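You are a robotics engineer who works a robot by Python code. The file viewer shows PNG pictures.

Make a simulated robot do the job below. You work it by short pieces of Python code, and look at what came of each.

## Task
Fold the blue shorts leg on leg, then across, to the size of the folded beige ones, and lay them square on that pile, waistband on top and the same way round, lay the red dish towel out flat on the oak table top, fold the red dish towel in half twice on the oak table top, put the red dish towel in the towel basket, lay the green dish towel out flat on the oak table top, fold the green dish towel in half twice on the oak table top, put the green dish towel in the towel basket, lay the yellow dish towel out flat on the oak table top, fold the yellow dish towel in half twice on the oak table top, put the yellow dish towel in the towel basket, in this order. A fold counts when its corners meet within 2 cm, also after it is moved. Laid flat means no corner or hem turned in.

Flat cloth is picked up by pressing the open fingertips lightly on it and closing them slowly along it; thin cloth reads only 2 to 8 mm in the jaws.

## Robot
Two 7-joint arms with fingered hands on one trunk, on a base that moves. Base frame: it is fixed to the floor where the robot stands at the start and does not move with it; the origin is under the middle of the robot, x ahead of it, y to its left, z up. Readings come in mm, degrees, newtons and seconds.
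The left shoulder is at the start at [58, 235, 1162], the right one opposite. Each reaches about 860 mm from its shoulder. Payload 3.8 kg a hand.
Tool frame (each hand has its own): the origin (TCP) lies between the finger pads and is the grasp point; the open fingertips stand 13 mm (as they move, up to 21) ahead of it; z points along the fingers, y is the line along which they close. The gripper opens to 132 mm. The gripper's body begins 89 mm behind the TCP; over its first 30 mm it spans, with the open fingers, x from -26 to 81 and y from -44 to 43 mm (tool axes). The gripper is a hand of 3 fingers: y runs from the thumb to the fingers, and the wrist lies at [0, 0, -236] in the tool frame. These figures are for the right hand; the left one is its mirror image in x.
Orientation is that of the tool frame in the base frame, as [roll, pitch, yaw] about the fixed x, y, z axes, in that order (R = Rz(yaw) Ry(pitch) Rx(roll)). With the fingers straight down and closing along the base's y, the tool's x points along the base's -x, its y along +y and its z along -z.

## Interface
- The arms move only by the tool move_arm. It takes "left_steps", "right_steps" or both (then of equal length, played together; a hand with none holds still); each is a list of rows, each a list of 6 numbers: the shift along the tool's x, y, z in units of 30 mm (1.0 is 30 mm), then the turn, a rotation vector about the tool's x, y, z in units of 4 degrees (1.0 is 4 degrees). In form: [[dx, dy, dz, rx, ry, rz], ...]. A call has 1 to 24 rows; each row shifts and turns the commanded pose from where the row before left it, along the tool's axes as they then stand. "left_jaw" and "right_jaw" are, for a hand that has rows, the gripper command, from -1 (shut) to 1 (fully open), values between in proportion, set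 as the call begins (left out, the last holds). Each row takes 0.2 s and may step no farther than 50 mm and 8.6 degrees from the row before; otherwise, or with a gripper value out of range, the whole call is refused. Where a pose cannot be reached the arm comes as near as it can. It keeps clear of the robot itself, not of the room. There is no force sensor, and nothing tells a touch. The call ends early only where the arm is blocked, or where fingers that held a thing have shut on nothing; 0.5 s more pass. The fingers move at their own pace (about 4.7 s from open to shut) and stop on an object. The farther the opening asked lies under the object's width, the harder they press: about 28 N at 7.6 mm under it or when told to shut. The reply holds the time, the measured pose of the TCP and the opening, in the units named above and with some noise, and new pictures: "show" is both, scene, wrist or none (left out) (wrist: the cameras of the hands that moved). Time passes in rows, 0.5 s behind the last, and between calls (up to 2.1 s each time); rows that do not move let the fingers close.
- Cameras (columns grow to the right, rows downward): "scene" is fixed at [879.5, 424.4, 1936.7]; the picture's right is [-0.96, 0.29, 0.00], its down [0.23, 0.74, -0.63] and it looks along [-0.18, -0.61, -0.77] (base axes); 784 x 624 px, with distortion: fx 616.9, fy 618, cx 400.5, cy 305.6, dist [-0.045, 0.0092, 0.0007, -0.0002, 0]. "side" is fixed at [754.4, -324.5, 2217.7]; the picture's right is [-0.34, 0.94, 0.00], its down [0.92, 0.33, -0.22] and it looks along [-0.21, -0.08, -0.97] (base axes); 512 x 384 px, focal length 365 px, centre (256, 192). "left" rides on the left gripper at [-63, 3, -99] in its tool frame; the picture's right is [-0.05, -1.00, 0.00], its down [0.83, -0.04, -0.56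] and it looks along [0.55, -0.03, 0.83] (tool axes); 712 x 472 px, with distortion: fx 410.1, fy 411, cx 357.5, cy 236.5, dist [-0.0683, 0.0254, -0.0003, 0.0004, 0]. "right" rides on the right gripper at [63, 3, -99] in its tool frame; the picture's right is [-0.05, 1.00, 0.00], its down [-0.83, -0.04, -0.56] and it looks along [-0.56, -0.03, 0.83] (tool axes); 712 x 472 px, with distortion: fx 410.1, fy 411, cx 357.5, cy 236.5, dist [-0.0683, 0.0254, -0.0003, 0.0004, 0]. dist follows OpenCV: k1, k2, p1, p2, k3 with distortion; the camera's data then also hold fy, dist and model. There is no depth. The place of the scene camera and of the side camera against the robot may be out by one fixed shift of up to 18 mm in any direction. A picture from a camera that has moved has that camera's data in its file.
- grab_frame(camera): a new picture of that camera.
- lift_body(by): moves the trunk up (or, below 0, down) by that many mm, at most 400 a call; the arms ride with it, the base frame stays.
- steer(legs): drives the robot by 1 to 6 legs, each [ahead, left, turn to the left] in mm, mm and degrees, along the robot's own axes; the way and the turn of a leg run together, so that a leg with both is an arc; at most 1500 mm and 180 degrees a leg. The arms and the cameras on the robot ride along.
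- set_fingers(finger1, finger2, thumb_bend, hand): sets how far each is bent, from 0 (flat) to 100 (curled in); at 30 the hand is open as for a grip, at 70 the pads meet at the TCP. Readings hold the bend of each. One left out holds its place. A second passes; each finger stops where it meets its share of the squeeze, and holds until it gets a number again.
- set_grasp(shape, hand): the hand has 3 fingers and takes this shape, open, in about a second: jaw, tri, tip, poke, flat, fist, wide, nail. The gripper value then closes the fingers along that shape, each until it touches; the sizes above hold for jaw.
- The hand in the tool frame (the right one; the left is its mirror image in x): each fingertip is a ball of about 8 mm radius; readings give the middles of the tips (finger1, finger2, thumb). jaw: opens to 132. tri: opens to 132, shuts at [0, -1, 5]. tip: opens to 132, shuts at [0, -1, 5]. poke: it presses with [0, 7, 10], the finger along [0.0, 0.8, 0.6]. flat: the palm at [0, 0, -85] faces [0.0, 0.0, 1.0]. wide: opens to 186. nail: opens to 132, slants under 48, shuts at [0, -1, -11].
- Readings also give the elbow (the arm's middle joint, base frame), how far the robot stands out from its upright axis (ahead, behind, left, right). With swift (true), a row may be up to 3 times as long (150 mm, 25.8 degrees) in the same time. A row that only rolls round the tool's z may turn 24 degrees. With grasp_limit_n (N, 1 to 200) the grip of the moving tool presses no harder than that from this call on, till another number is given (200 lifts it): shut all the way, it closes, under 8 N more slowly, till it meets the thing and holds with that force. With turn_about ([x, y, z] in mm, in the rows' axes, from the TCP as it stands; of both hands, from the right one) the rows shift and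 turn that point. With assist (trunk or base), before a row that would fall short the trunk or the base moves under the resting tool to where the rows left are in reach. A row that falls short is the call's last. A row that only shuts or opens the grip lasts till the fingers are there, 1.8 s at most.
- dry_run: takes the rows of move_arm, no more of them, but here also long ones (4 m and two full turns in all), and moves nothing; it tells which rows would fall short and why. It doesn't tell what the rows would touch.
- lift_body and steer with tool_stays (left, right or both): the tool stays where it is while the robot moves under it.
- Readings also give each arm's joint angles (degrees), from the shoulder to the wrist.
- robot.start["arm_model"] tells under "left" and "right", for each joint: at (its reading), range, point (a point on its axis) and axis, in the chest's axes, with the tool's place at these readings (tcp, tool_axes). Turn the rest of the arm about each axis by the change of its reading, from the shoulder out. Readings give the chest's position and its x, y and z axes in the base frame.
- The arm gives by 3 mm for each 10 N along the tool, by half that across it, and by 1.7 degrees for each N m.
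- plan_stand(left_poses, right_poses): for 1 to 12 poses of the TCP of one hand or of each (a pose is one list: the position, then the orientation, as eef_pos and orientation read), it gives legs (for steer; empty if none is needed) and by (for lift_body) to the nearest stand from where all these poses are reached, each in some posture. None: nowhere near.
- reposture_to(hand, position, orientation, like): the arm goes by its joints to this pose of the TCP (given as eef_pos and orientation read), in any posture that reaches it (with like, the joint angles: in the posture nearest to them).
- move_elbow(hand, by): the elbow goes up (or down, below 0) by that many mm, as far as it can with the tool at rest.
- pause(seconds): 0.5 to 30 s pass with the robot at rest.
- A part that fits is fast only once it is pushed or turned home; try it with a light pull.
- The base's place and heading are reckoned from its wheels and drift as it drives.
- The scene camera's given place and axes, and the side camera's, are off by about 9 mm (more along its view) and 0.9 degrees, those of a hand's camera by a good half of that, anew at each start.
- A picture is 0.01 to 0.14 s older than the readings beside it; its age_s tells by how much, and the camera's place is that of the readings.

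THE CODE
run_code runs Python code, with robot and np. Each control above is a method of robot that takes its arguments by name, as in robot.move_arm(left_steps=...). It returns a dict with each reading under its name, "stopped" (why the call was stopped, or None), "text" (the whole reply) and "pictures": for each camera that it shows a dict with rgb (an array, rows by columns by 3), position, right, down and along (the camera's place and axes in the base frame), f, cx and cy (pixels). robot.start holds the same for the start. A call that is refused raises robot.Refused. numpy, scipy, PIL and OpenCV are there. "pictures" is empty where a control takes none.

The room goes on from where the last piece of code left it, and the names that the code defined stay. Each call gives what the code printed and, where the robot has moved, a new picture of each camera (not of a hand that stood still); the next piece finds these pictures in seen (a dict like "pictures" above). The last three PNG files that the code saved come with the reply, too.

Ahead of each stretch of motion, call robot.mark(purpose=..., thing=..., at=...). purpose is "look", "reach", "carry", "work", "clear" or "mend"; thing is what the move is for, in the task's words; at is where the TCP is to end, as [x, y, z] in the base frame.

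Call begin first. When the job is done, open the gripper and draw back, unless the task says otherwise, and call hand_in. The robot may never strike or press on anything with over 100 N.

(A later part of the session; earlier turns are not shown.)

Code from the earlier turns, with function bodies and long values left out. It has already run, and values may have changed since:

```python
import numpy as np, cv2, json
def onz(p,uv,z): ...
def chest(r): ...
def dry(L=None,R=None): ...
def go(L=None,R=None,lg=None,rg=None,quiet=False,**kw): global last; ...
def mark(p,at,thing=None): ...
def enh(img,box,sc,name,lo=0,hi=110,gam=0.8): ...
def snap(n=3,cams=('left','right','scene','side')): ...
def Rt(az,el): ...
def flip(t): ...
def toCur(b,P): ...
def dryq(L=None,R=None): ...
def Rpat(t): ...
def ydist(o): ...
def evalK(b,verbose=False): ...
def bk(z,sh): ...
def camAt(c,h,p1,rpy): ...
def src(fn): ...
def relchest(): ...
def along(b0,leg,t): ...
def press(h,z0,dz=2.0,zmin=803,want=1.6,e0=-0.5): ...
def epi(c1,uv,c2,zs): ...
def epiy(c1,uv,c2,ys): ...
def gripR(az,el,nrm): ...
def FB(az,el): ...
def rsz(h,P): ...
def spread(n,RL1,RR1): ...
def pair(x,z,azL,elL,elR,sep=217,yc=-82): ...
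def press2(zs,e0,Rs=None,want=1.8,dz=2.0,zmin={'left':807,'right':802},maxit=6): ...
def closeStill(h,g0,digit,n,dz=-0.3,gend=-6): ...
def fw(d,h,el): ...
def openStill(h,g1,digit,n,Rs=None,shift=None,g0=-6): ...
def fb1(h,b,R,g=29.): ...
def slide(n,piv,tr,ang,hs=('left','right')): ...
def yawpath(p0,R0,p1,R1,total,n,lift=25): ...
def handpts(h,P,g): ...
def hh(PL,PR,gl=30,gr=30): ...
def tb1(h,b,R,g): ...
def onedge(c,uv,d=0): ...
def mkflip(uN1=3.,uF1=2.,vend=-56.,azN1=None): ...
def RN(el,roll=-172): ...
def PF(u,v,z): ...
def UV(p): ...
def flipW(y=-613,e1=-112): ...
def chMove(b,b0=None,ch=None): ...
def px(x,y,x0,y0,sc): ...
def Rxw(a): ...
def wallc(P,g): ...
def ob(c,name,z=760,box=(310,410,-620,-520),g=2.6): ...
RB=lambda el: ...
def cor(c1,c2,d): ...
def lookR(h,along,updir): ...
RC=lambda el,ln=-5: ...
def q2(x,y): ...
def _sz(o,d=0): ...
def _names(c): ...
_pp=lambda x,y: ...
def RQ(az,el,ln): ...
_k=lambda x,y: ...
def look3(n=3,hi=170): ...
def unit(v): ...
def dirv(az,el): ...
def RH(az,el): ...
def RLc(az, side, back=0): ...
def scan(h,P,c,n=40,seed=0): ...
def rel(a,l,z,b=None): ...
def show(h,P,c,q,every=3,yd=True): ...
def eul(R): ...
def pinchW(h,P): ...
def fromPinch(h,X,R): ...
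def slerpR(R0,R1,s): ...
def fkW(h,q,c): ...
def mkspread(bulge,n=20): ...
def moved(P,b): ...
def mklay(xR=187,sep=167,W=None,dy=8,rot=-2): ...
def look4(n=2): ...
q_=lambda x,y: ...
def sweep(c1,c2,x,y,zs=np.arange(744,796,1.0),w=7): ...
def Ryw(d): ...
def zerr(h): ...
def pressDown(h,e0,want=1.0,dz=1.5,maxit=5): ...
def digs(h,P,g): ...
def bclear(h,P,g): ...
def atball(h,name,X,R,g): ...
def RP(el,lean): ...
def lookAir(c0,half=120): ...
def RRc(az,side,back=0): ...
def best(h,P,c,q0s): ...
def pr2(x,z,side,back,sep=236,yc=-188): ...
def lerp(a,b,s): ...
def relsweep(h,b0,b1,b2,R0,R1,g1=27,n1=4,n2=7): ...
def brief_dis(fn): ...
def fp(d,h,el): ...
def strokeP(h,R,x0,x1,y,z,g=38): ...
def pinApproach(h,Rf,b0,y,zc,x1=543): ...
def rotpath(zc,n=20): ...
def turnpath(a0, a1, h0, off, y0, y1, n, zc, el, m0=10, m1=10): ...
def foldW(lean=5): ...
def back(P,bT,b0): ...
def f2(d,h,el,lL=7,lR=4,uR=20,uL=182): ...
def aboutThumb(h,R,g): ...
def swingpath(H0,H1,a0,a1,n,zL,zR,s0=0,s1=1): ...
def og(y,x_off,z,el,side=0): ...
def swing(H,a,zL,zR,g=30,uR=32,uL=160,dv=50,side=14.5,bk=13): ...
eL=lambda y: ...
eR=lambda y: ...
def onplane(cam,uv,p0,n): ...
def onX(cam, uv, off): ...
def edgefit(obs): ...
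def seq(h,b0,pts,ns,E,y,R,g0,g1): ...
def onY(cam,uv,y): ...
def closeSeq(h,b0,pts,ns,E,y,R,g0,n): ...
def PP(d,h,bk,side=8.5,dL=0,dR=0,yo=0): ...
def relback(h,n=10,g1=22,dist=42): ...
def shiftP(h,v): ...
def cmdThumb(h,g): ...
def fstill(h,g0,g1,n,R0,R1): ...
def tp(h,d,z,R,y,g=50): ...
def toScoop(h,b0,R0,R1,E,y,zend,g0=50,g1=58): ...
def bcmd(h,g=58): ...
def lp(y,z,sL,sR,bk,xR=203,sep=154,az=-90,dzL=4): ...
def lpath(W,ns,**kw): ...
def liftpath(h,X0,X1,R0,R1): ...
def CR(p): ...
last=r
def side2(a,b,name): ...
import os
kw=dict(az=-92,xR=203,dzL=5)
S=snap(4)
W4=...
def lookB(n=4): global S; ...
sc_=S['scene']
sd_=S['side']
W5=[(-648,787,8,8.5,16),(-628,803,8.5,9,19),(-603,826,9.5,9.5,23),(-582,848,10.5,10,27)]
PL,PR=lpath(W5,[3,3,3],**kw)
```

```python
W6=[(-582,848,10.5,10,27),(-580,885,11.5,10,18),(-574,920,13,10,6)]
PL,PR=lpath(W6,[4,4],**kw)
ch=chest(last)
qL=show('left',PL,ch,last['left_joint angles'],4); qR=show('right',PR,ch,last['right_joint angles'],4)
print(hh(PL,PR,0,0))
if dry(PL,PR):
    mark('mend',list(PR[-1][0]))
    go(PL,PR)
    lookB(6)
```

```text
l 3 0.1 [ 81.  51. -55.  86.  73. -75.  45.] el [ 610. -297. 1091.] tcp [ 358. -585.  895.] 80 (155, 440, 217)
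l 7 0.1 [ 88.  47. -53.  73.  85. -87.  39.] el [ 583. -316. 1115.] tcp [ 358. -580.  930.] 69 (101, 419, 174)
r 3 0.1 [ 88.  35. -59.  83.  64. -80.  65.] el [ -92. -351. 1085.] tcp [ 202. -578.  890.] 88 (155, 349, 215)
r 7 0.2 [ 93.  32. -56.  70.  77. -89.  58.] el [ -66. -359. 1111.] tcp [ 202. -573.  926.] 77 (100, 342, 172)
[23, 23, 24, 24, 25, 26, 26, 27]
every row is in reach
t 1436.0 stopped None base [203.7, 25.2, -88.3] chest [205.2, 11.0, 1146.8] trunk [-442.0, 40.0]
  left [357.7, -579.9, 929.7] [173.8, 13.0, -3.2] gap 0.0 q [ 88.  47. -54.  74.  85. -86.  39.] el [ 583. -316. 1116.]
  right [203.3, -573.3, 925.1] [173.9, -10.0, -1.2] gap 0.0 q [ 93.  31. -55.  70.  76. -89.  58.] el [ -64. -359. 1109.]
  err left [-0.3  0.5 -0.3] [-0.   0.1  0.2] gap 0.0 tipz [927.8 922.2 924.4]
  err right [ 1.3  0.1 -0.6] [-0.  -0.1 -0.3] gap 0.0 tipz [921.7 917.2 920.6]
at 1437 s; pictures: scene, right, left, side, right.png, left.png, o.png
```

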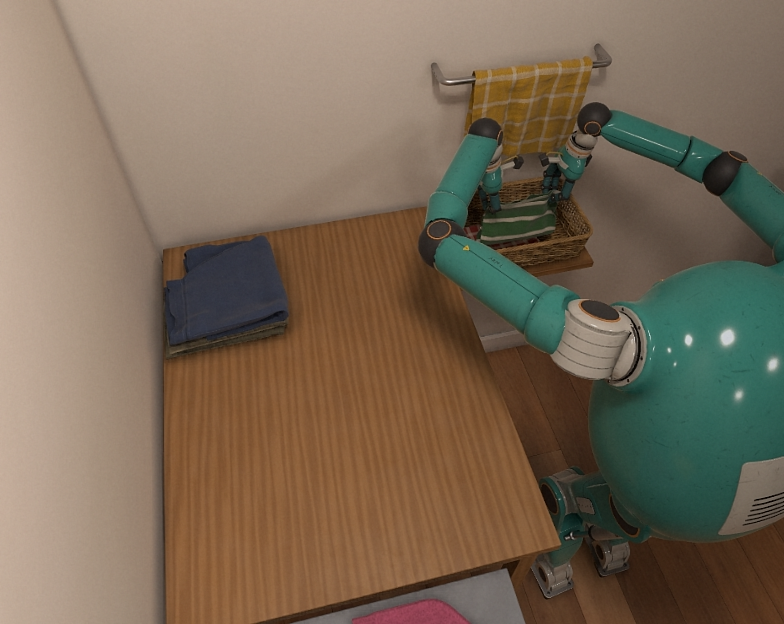

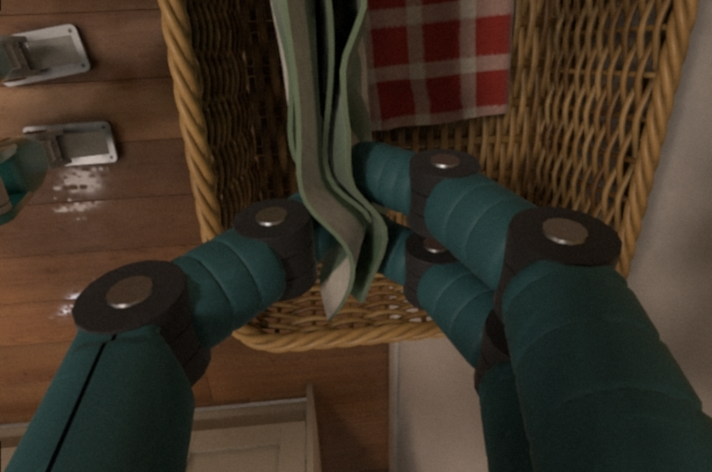

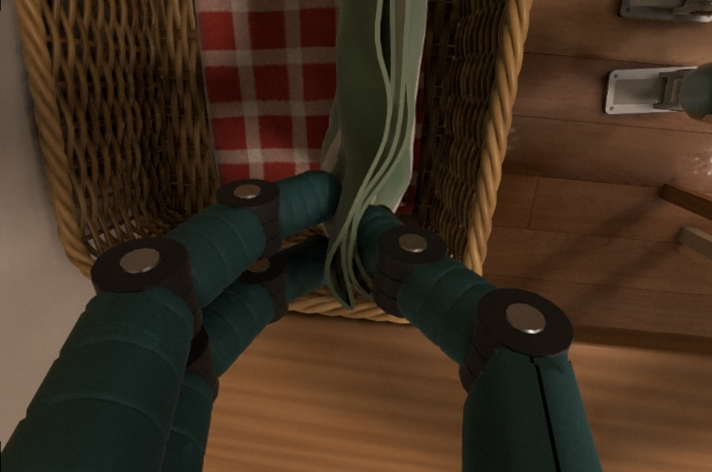

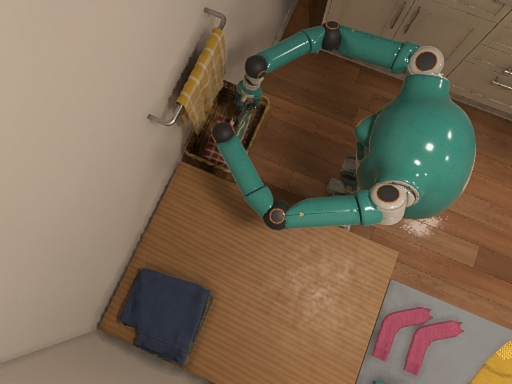

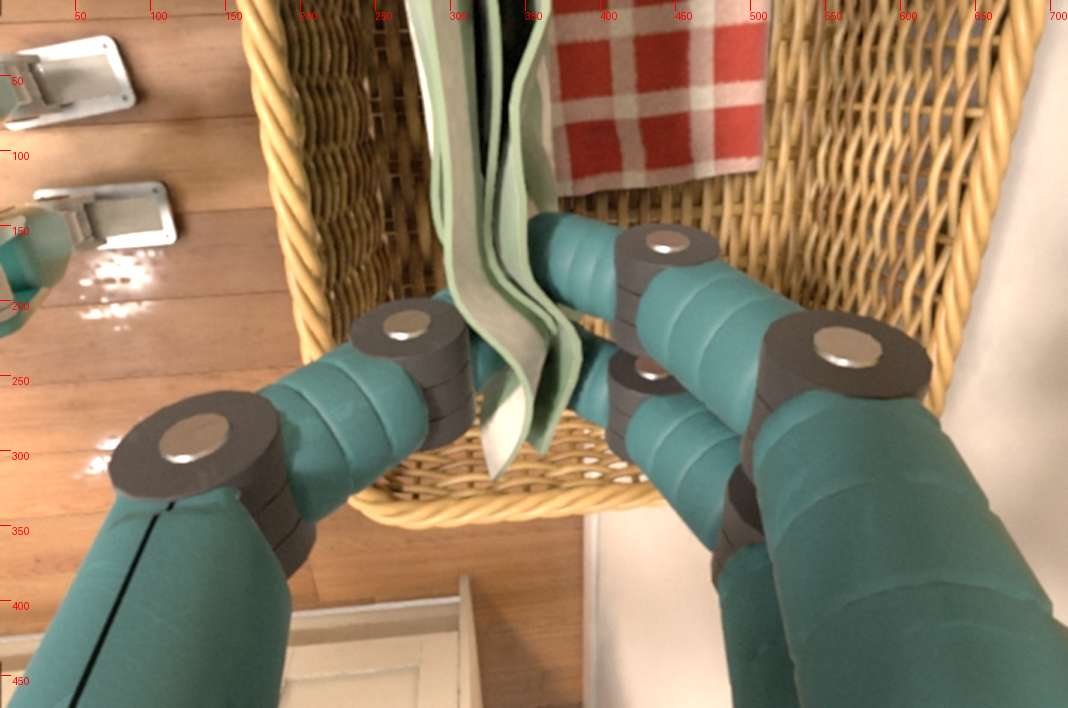

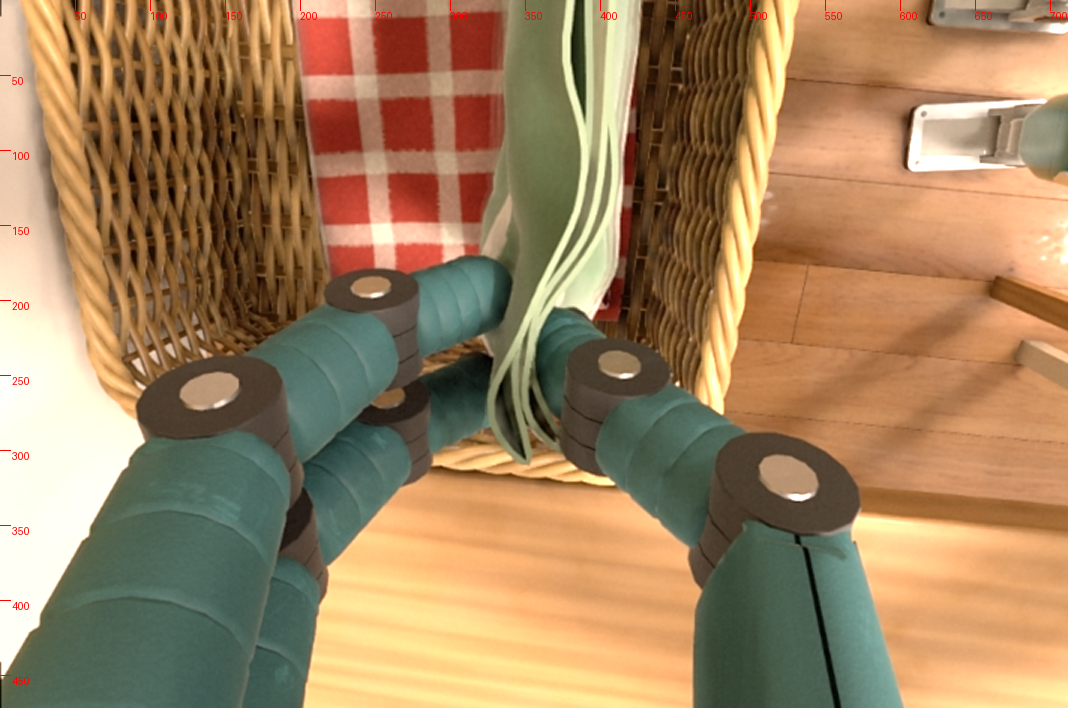

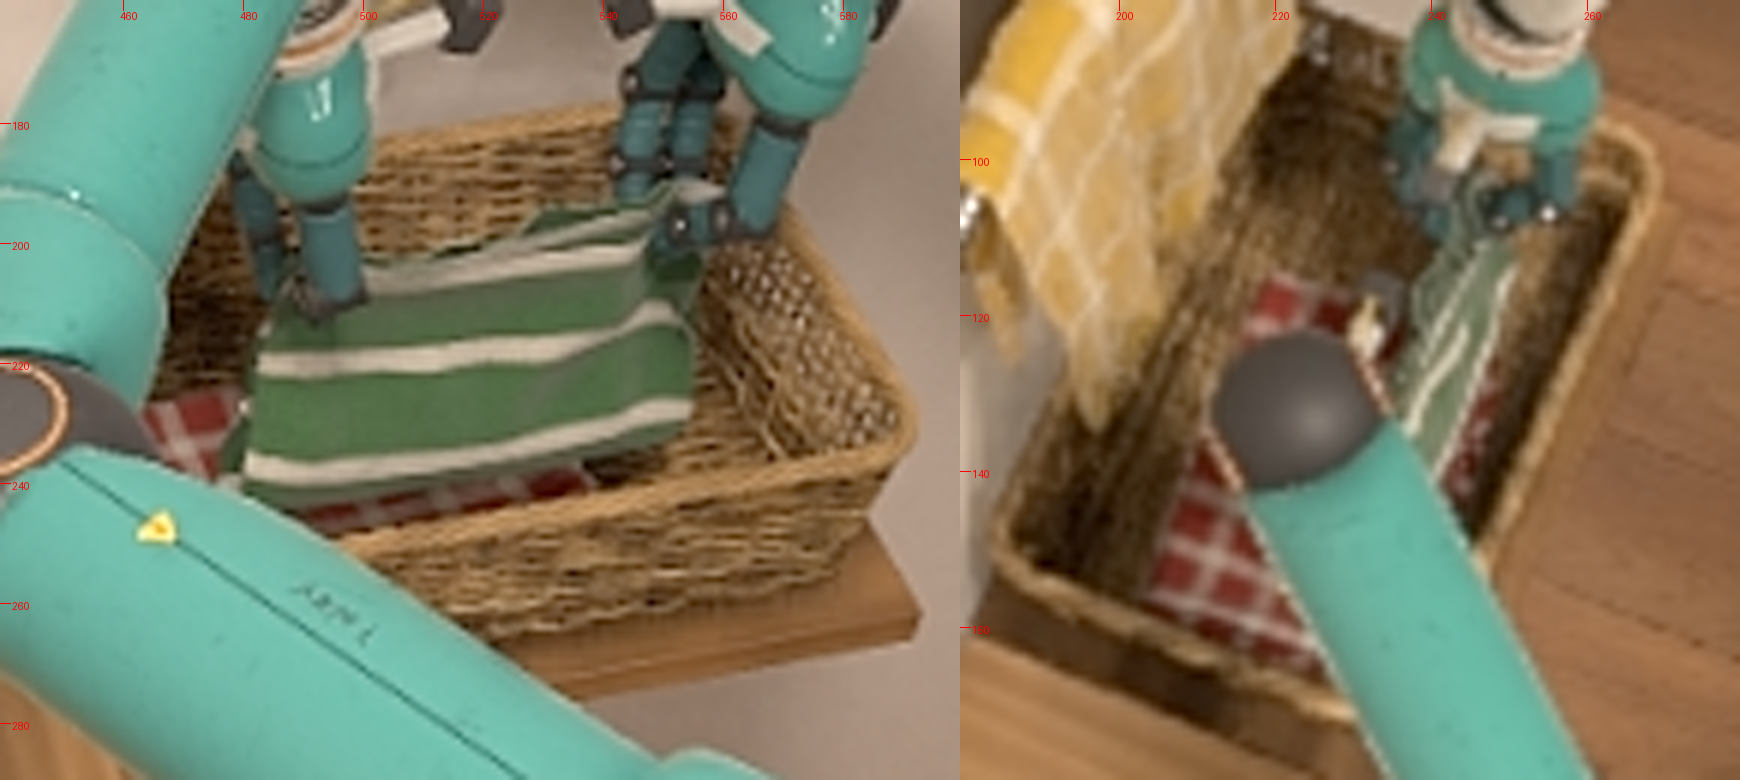

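```python
W7=[(-574,920,13,10,6),(-590,922,12.5,10,18),(-622,915,11.5,10,32),(-655,898,10.5,10,42)]
PL,PR=lpath(W7,[3,3,3],**kw)
W8=[(-655,898,10.5,10,42),(-662,876,10,10,42),(-645,860,10,10,44),(-622,840,9.5,9.5,45),(-608,828,9,9,45)]
PL2,PR2=lpath(W8,[2,2,2,2],**kw)
ch=chest(last)
qL=show('left',PL+PL2,ch,last['left_joint angles'],3); qR=show('right',PR+PR2,ch,last['right_joint angles'],3)
print(hh(PL+PL2,PR+PR2,0,0))
print([bclear('left',p,8) for p in PL2],[bclear('right',p,8) for p in PR2])
for p,R in (PR[-1],PR2[1]): print('cam',np.round(p+R@np.array([63,3,-99])),'palm far',np.round(p+R@np.array([0,46,-89])),np.round(p+R@np.array([0,46,-138])))
print(rsz('left',PL))
```

```text
l 2 0.1 [ 85.  51. -54.  84.  77. -78.  43.] el [ 606. -303. 1110.] tcp [ 358. -595.  932.] 59 (134, 434, 206)
l 5 0.1 [ 81.  52. -55.  90.  63. -66.  47.] el [ 618. -293. 1095.] tcp [ 358. -626.  925.] 36 (163, 445, 227)
l 8 0.1 [ 78.  50. -56.  88.  50. -57.  51.] el [ 615. -290. 1074.] tcp [ 358. -658.  908.] 24 (181, 447, 228)
l 11 0.1 [ 75.  49. -57.  88.  46. -54.  53.] el [ 613. -285. 1057.] tcp [ 358. -657.  878.] 46 (202, 452, 232)
l 14 0.1 [ 69.  51. -58.  96.  36. -54.  60.] el [ 628. -266. 1036.] tcp [ 358. -625.  850.] 90 (252, 472, 270)
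l 16 0.1 [ 67.  51. -58.  98.  33. -55.  63.] el [ 632. -259. 1028.] tcp [ 358. -611.  838.] 108 (271, 479, 284)
r 2 0.1 [ 91.  35. -57.  80.  66. -83.  63.] el [ -86. -355. 1105.] tcp [ 202. -588.  927.] 67 (133, 345, 204)
r 5 0.1 [ 89.  36. -61.  85.  52. -75.  68.] el [ -96. -351. 1093.] tcp [ 202. -619.  920.] 45 (163, 349, 225)
r 8 0.1 [ 86.  35. -64.  84.  39. -67.  71.] el [ -94. -348. 1075.] tcp [ 202. -651.  902.] 33 (182, 352, 225)
r 11 0.1 [ 84.  34. -66.  83.  35. -65.  73.] el [ -94. -343. 1058.] tcp [ 202. -650.  872.] 56 (204, 357, 230)
r 14 0.1 [ 79.  35. -68.  90.  27. -67.  80.] el [-104. -333. 1036.] tcp [ 202. -618.  844.] 99 (254, 367, 268)
r 16 0.0 [ 78.  34. -69.  92.  25. -68.  82.] el [-106. -329. 1028.] tcp [ 202. -604.  832.] 117 (272, 370, 282)
[27, 27, 26, 25, 25, 24, 23, 23, 22, 22, 21, 21, 21, 20, 19, 18, 17]
[(63, 'f2b'), (52, 'f2b'), (50, 'tP'), (46, 'tP'), (42, 'tP'), (40, 'tM'), (31, 'tM'), (22, 'tM')] [(64, 'f2b'), (54, 'f2b'), (57, 'f2b'), (62, 'f2b'), (46, 'tM'), (30, 'tM'), (21, 'tM'), (12, 'tM')]
cam [ 249. -582.  985.] palm far [ 188. -626.  998.] [ 180. -594. 1034.]
cam [ 249. -589.  963.] palm far [ 188. -633.  976.] [ 180. -601. 1012.]
([5, 5, 5, 11, 11, 11, 12, 12, 12], [4.0, 4.0, 4.0, 4.7, 4.7, 4.7, 3.3, 3.3, 3.3])
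at 1437 s; pictures: none, as the robot has not moved
```

```python
mark('carry',list(PR[-1][0]))
go(PL,PR)
lookB(6)
```

```text
t 1439.5 stopped None base [203.7, 25.2, -88.3] chest [205.3, 11.1, 1146.8] trunk [-442.0, 40.0]
  left [358.0, -657.0, 908.1] [137.4, 7.7, -9.2] gap 0.0 q [ 78.  51. -56.  89.  50. -57.  51.] el [ 616. -289. 1075.]
  right [202.7, -651.2, 902.0] [137.9, -7.4, 4.4] gap 0.0 q [ 87.  35. -65.  84.  40. -67.  72.] el [ -93. -349. 1079.]
  err left [0.1 1.2 0.4] [-0.1 -0.1 -0.1] gap 0.0 tipz [910.3 906.7 898.2]
  err right [ 0.6 -0.1 -0.2] [ 0.3  0.  -0.3] gap 0.0 tipz [902.8 899.7 894.5]
at 1440 s; pictures: scene, right, left, side, right.png, left.png, o.png
```

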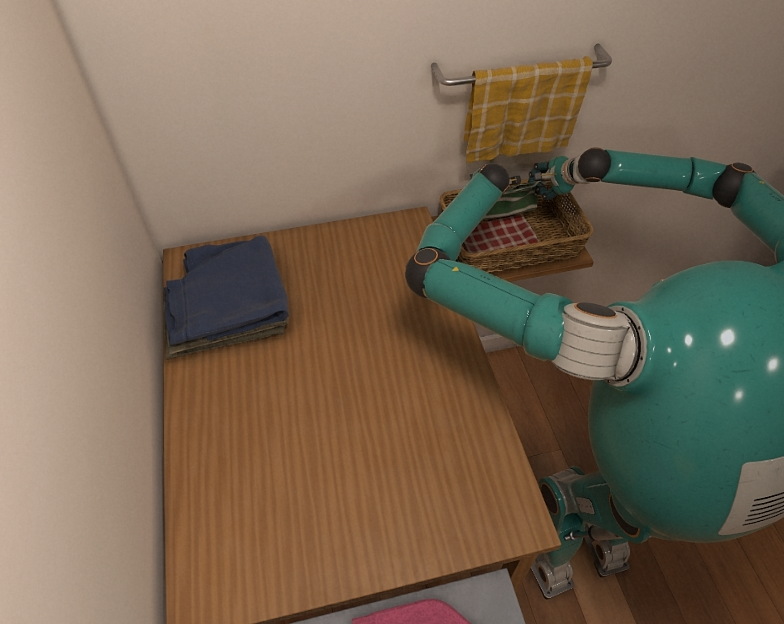

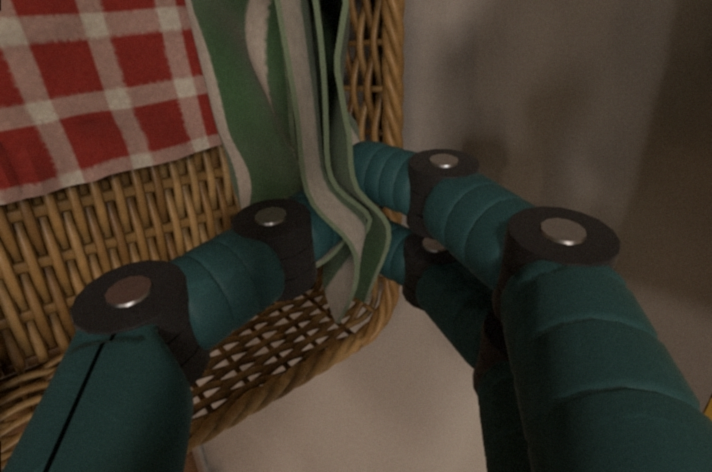

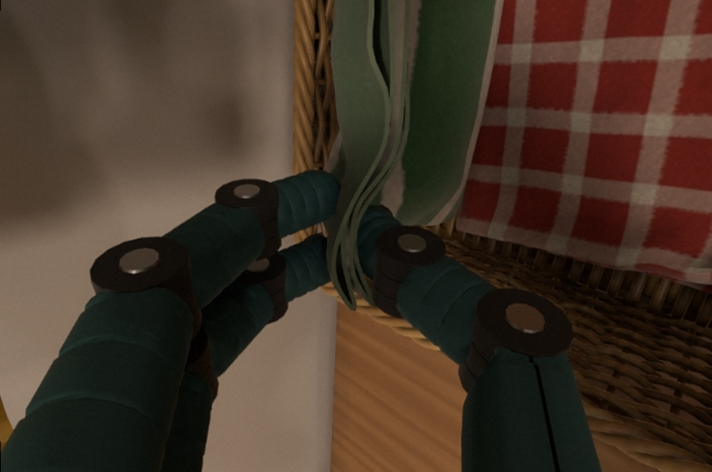

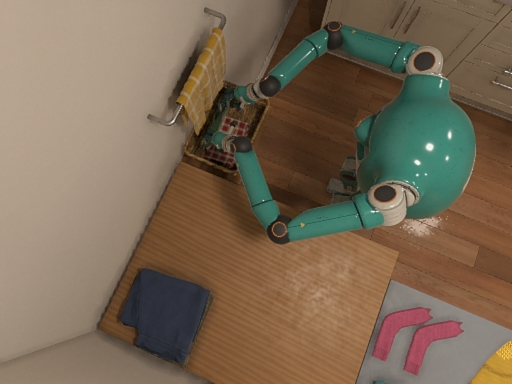

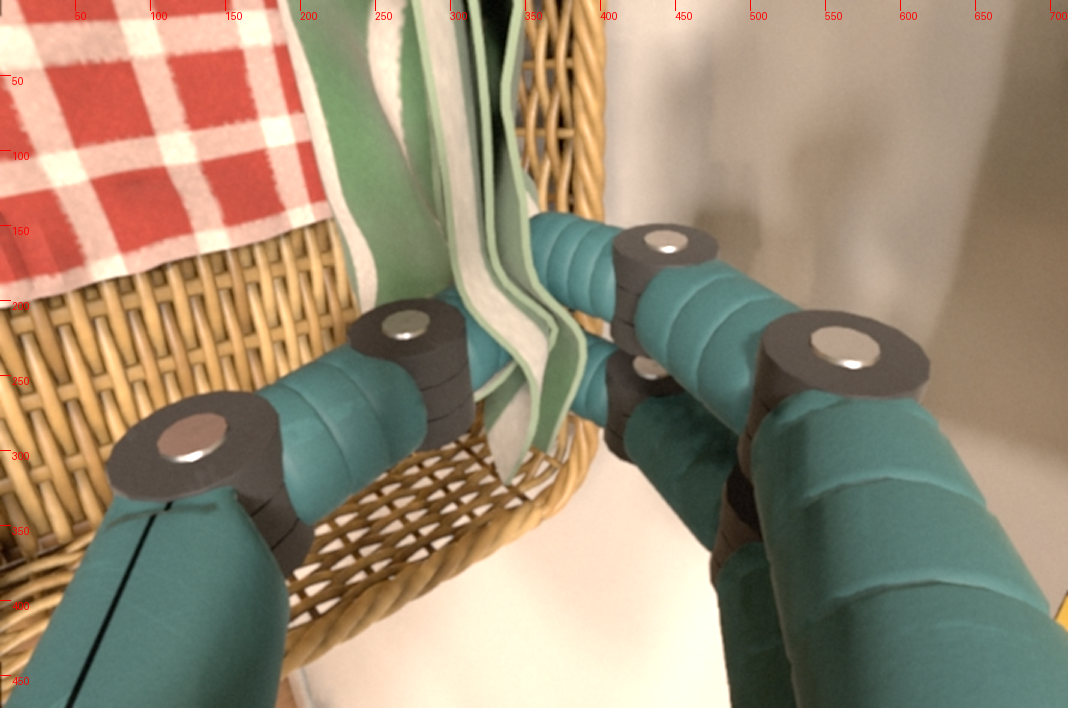

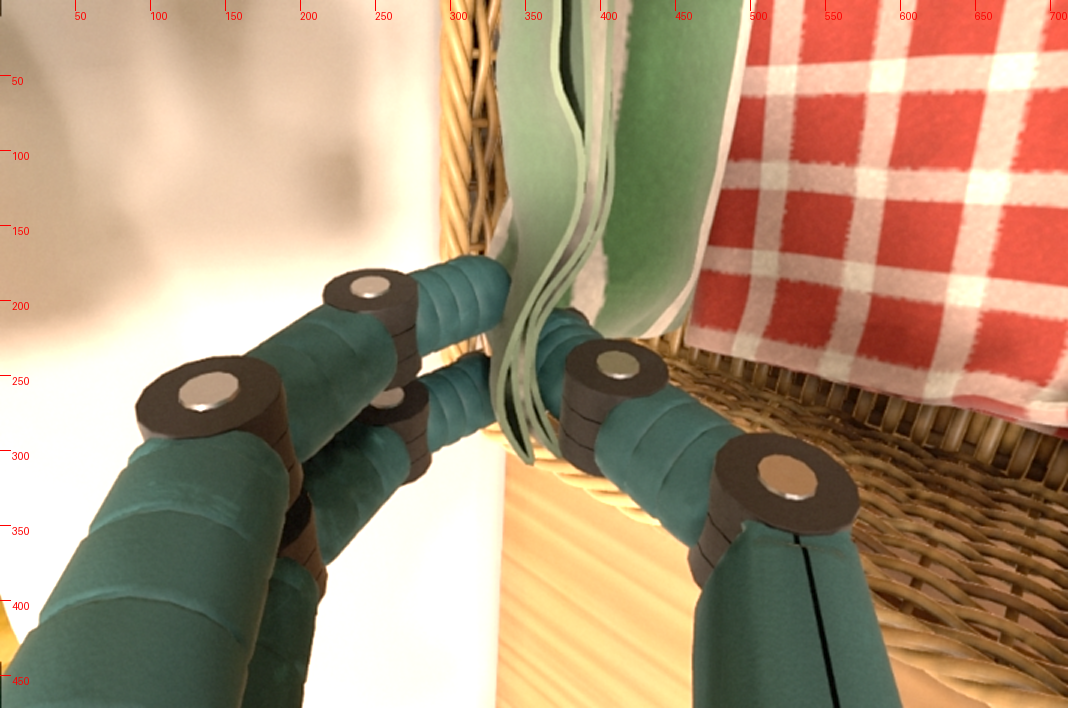

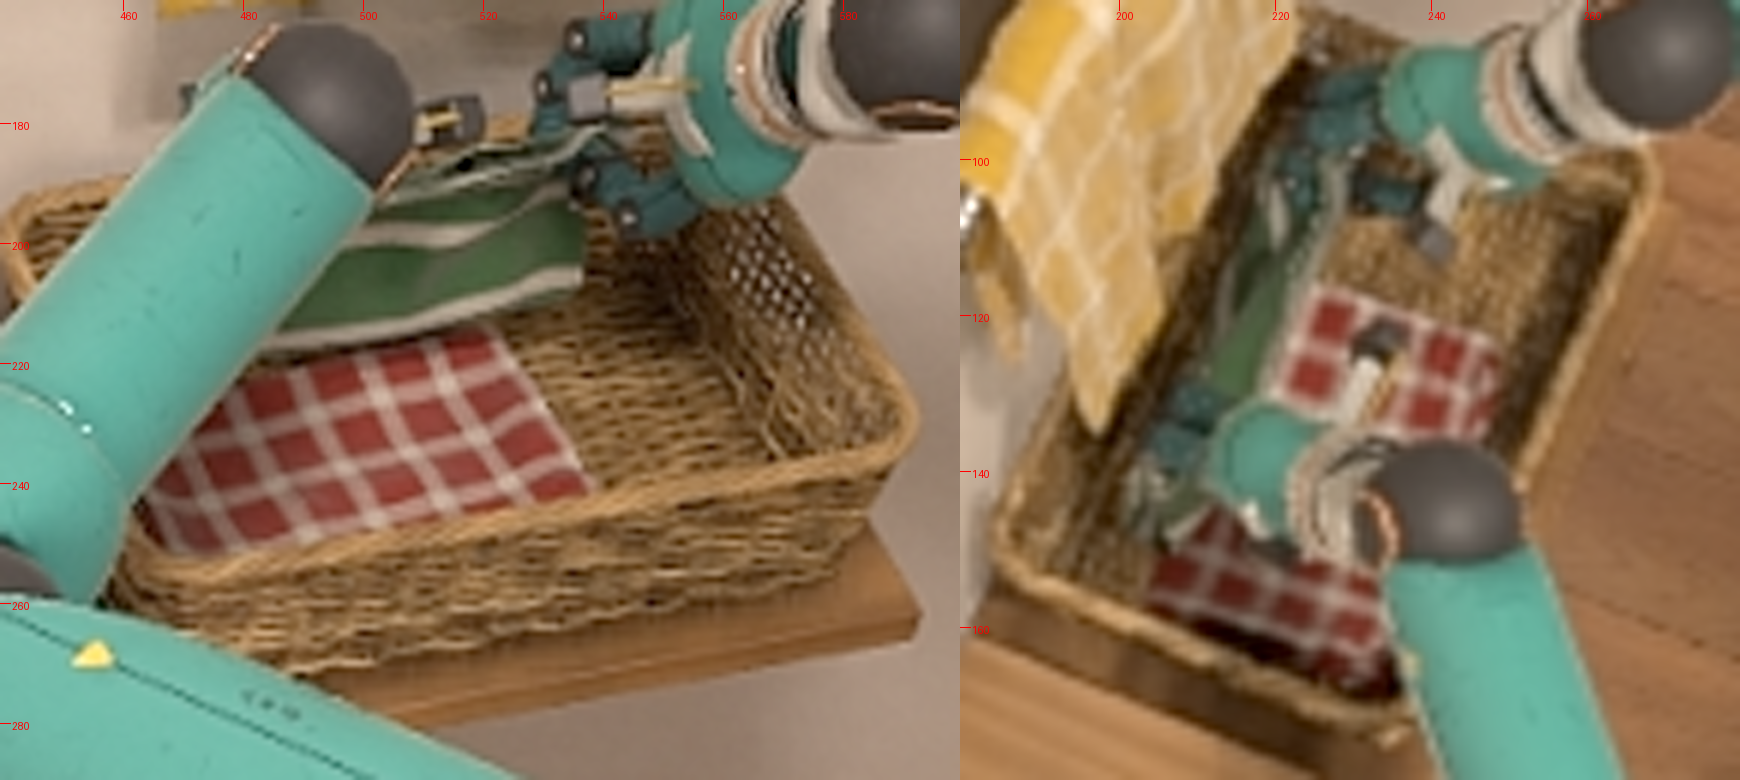

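```python
print([np.round(onz(S['left'],uv,822)) for uv in [(500,5),(465,190)]],[np.round(onz(S['right'],uv,818)) for uv in [(186,5),(238,195)]])
W8=[(-655,898,10.5,10,42),(-658,872,10,10,41),(-650,855,10,10,41),(-632,840,9.5,9.5,42),(-616,830,9,9,43)]
PL2,PR2=lpath(W8,[3,2,2,2],**kw)
print([bclear('right',p,8) for p in PR2])
mark('carry',list(PR2[-1][0]))
go(PL2,PR2)
lookB(6)
```

```text
[array([ 284., -654.,  822.]), array([ 358., -660.,  822.])] [array([ 265., -650.,  818.]), array([ 190., -656.,  818.])]
[(67, 'f2b'), (61, 'f2b'), (55, 'f2b'), (54, 'f2b'), (55, 'f2b'), (55, 'tM'), (42, 'tM'), (32, 'tM'), (22, 'tM')]
t 1442.2 stopped None base [203.7, 25.2, -88.3] chest [205.5, 10.4, 1146.0] trunk [-442.0, 40.0]
  left [358.0, -618.2, 840.6] [137.0, 6.7, -8.1] gap 0.0 q [ 70.  51. -59.  96.  38. -56.  60.] el [ 627. -268. 1037.]
  right [203.1, -611.9, 834.2] [136.8, -6.7, 4.2] gap 0.0 q [ 80.  34. -69.  90.  29. -67.  81.] el [-102. -335. 1037.]
  err left [0.2 0.9 1. ] [0.4 0.1 0. ] gap 0.0 tipz [842.7 839.4 830.7]
  err right [0.9 0.2 0. ] [ 0.2 -0.1  0.1] gap 0.0 tipz [835.  832.2 826.6]
at 1442 s; pictures: scene, right, left, side, right.png, left.png, o.png
```

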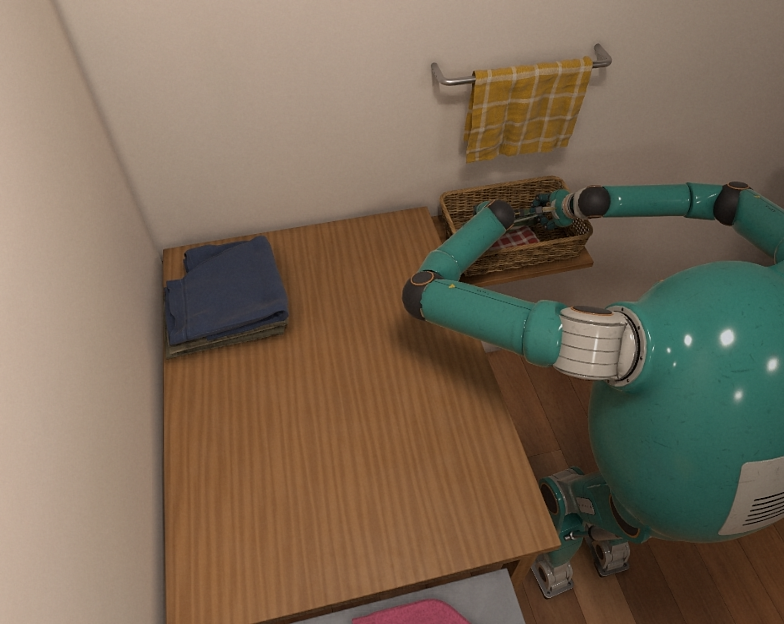

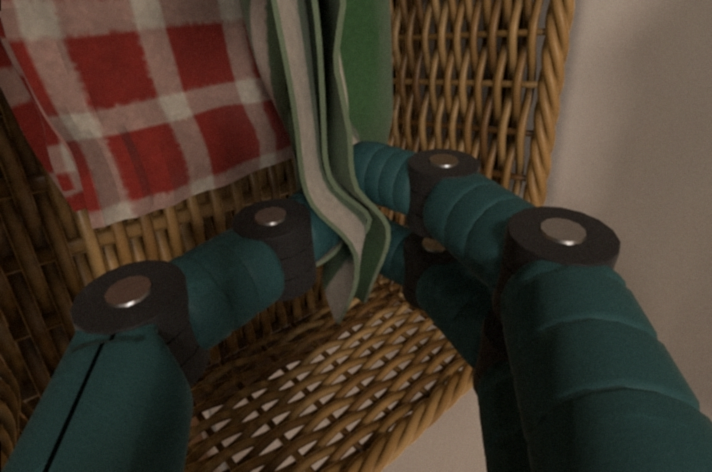

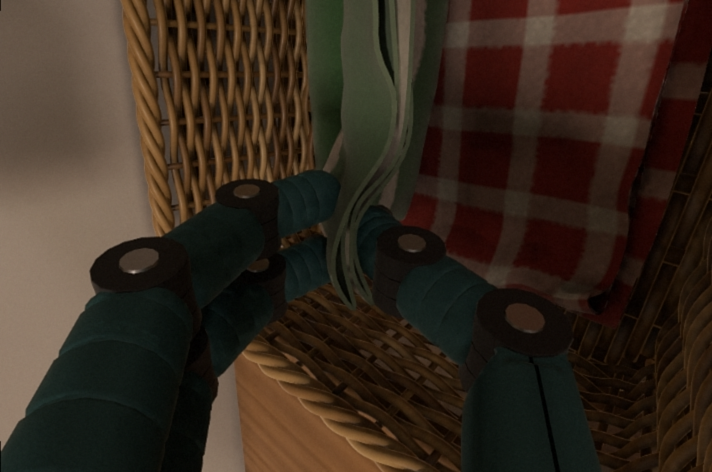

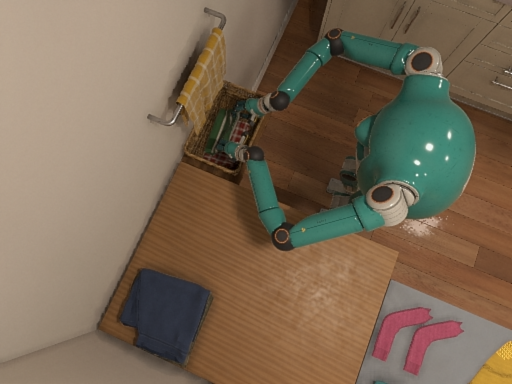

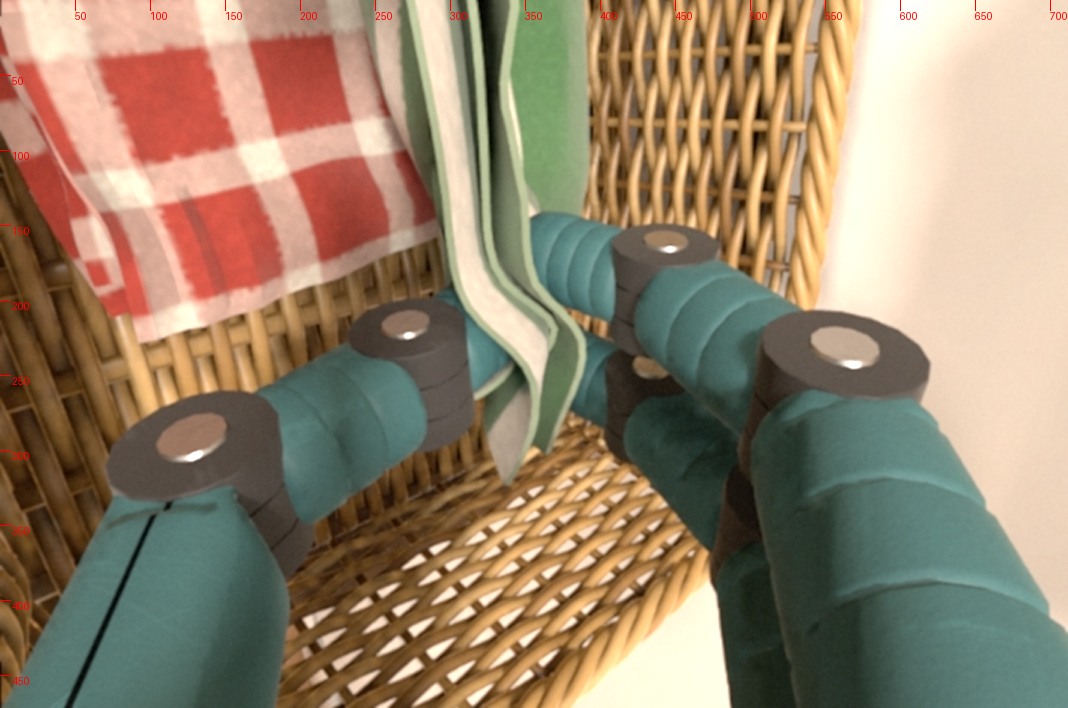

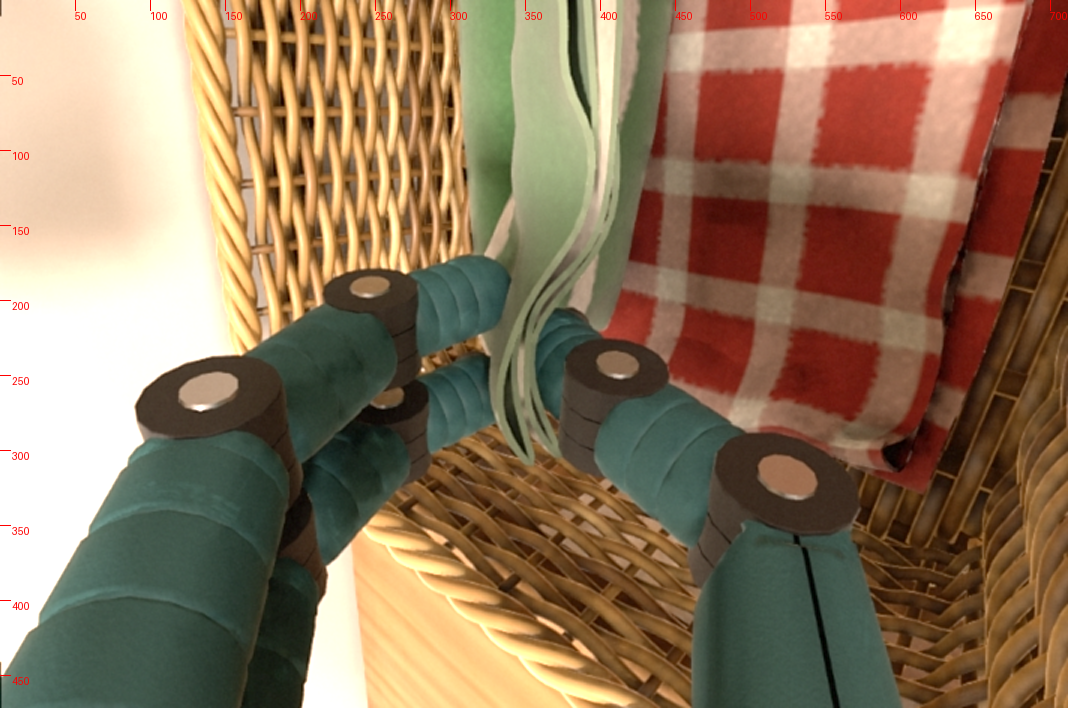

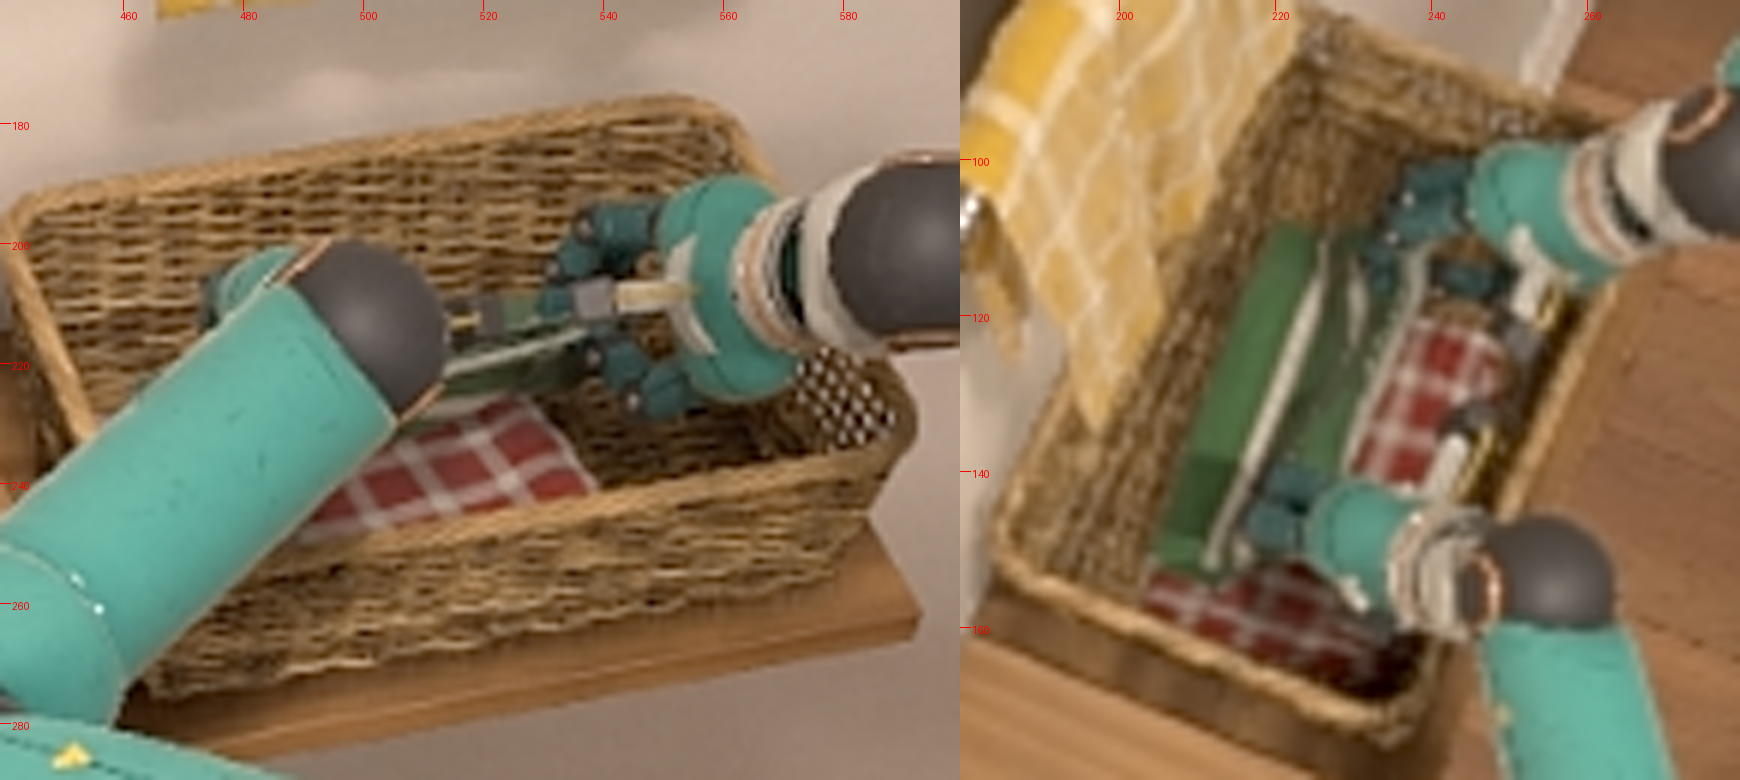

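```python
for o in [(-598,817,35),(-597,812,30),(-600,808,30),(-595,806,25),(-603,825,43),(-592,815,28)]:
    a,b=lp(o[0],o[1],8.5,8.5,o[2],**kw); print(o,bclear('left',a,8),bclear('right',b,8),bclear('right',b,24),hh([a],[b],0,0))
print('spine',[np.round(onz(S['left'],uv,768)) for uv in [(305,5),(315,150)]],[np.round(onz(S['right'],uv,765)) for uv in [(389,5),(391,130)]])
print('belly',[np.round(onz(S['left'],uv,770)) for uv in [(447,5),(415,190)]],[np.round(onz(S['right'],uv,767)) for uv in [(243,5),(285,130)]])
print('floor edge',[np.round(onz(S['left'],uv,748)) for uv in [(700,180),(640,330)]],[np.round(onz(S['right'],uv,745)) for uv in [(0,150),(50,290)]])
```

```text
(-598, 817, 35) (23, 'tM') (14, 'tM') (11, 'tP') [15]
(-597, 812, 30) (24, 'tP') (15, 'tP') (12, 'tP') [15]
(-600, 808, 30) (26, 'tM') (17, 'tM') (14, 'tP') [15]
(-595, 806, 25) (24, 'tP') (15, 'tP') (12, 'tP') [15]
(-603, 825, 43) (19, 'tM') (10, 'tM') (10, 'tM') [15]
(-592, 815, 28) (21, 'tP') (12, 'tP') (9, 'tP') [15]
spine [array([ 282., -713.,  768.]), array([ 353., -706.,  768.])] [array([ 262., -702.,  765.]), array([ 204., -701.,  765.])]
belly [array([ 287., -631.,  770.]), array([ 360., -638.,  770.])] [array([ 262., -626.,  767.]), array([ 216., -636.,  767.])]
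floor edge [array([ 339., -541.,  748.]), array([ 400., -542.,  748.])] [array([ 226., -544.,  745.]), array([ 175., -541.,  745.])]
at 1442 s; pictures: none, as the robot has not moved
```

```python
W9=[(-616,830,9,9,43),(-608,818,8.5,8.5,36),(-601,805,8.5,8.5,29)]
PL2,PR2=lpath(W9,[3,3],**kw)
print([bclear('right',p,8) for p in PR2],hh(PL2,PR2,0,0))
mark('carry',list(PR2[-1][0]))
go(PL2,PR2)
lookB(6)
```

```text
[(21, 'tM'), (20, 'tM'), (19, 'tM'), (19, 'tM'), (18, 'tM'), (17, 'tM')] [16, 16, 15, 15, 15, 15]
t 1443.9 stopped None base [203.7, 25.2, -88.3] chest [205.4, 10.4, 1146.0] trunk [-442.0, 40.0]
  left [357.7, -604.2, 815.7] [150.7, 7.4, -6.4] gap 0.0 q [ 74.  48. -60.  88.  54. -62.  52.] el [ 610. -284. 1046.]
  right [203.4, -597.4, 809.1] [150.8, -7.6, 2.2] gap 0.0 q [ 81.  32. -66.  82.  46. -69.  71.] el [ -89. -339. 1040.]
  err left [0.  1.1 0.6] [-0.  -0.  -0.3] gap 0.0 tipz [815.8 812.3 806.8]
  err right [ 1.2  0.8 -0.9] [ 0.1 -0.2  0.1] gap 0.0 tipz [808.1 804.8 802.3]
at 1444 s; pictures: scene, right, left, side, right.png, left.png, o.png
```

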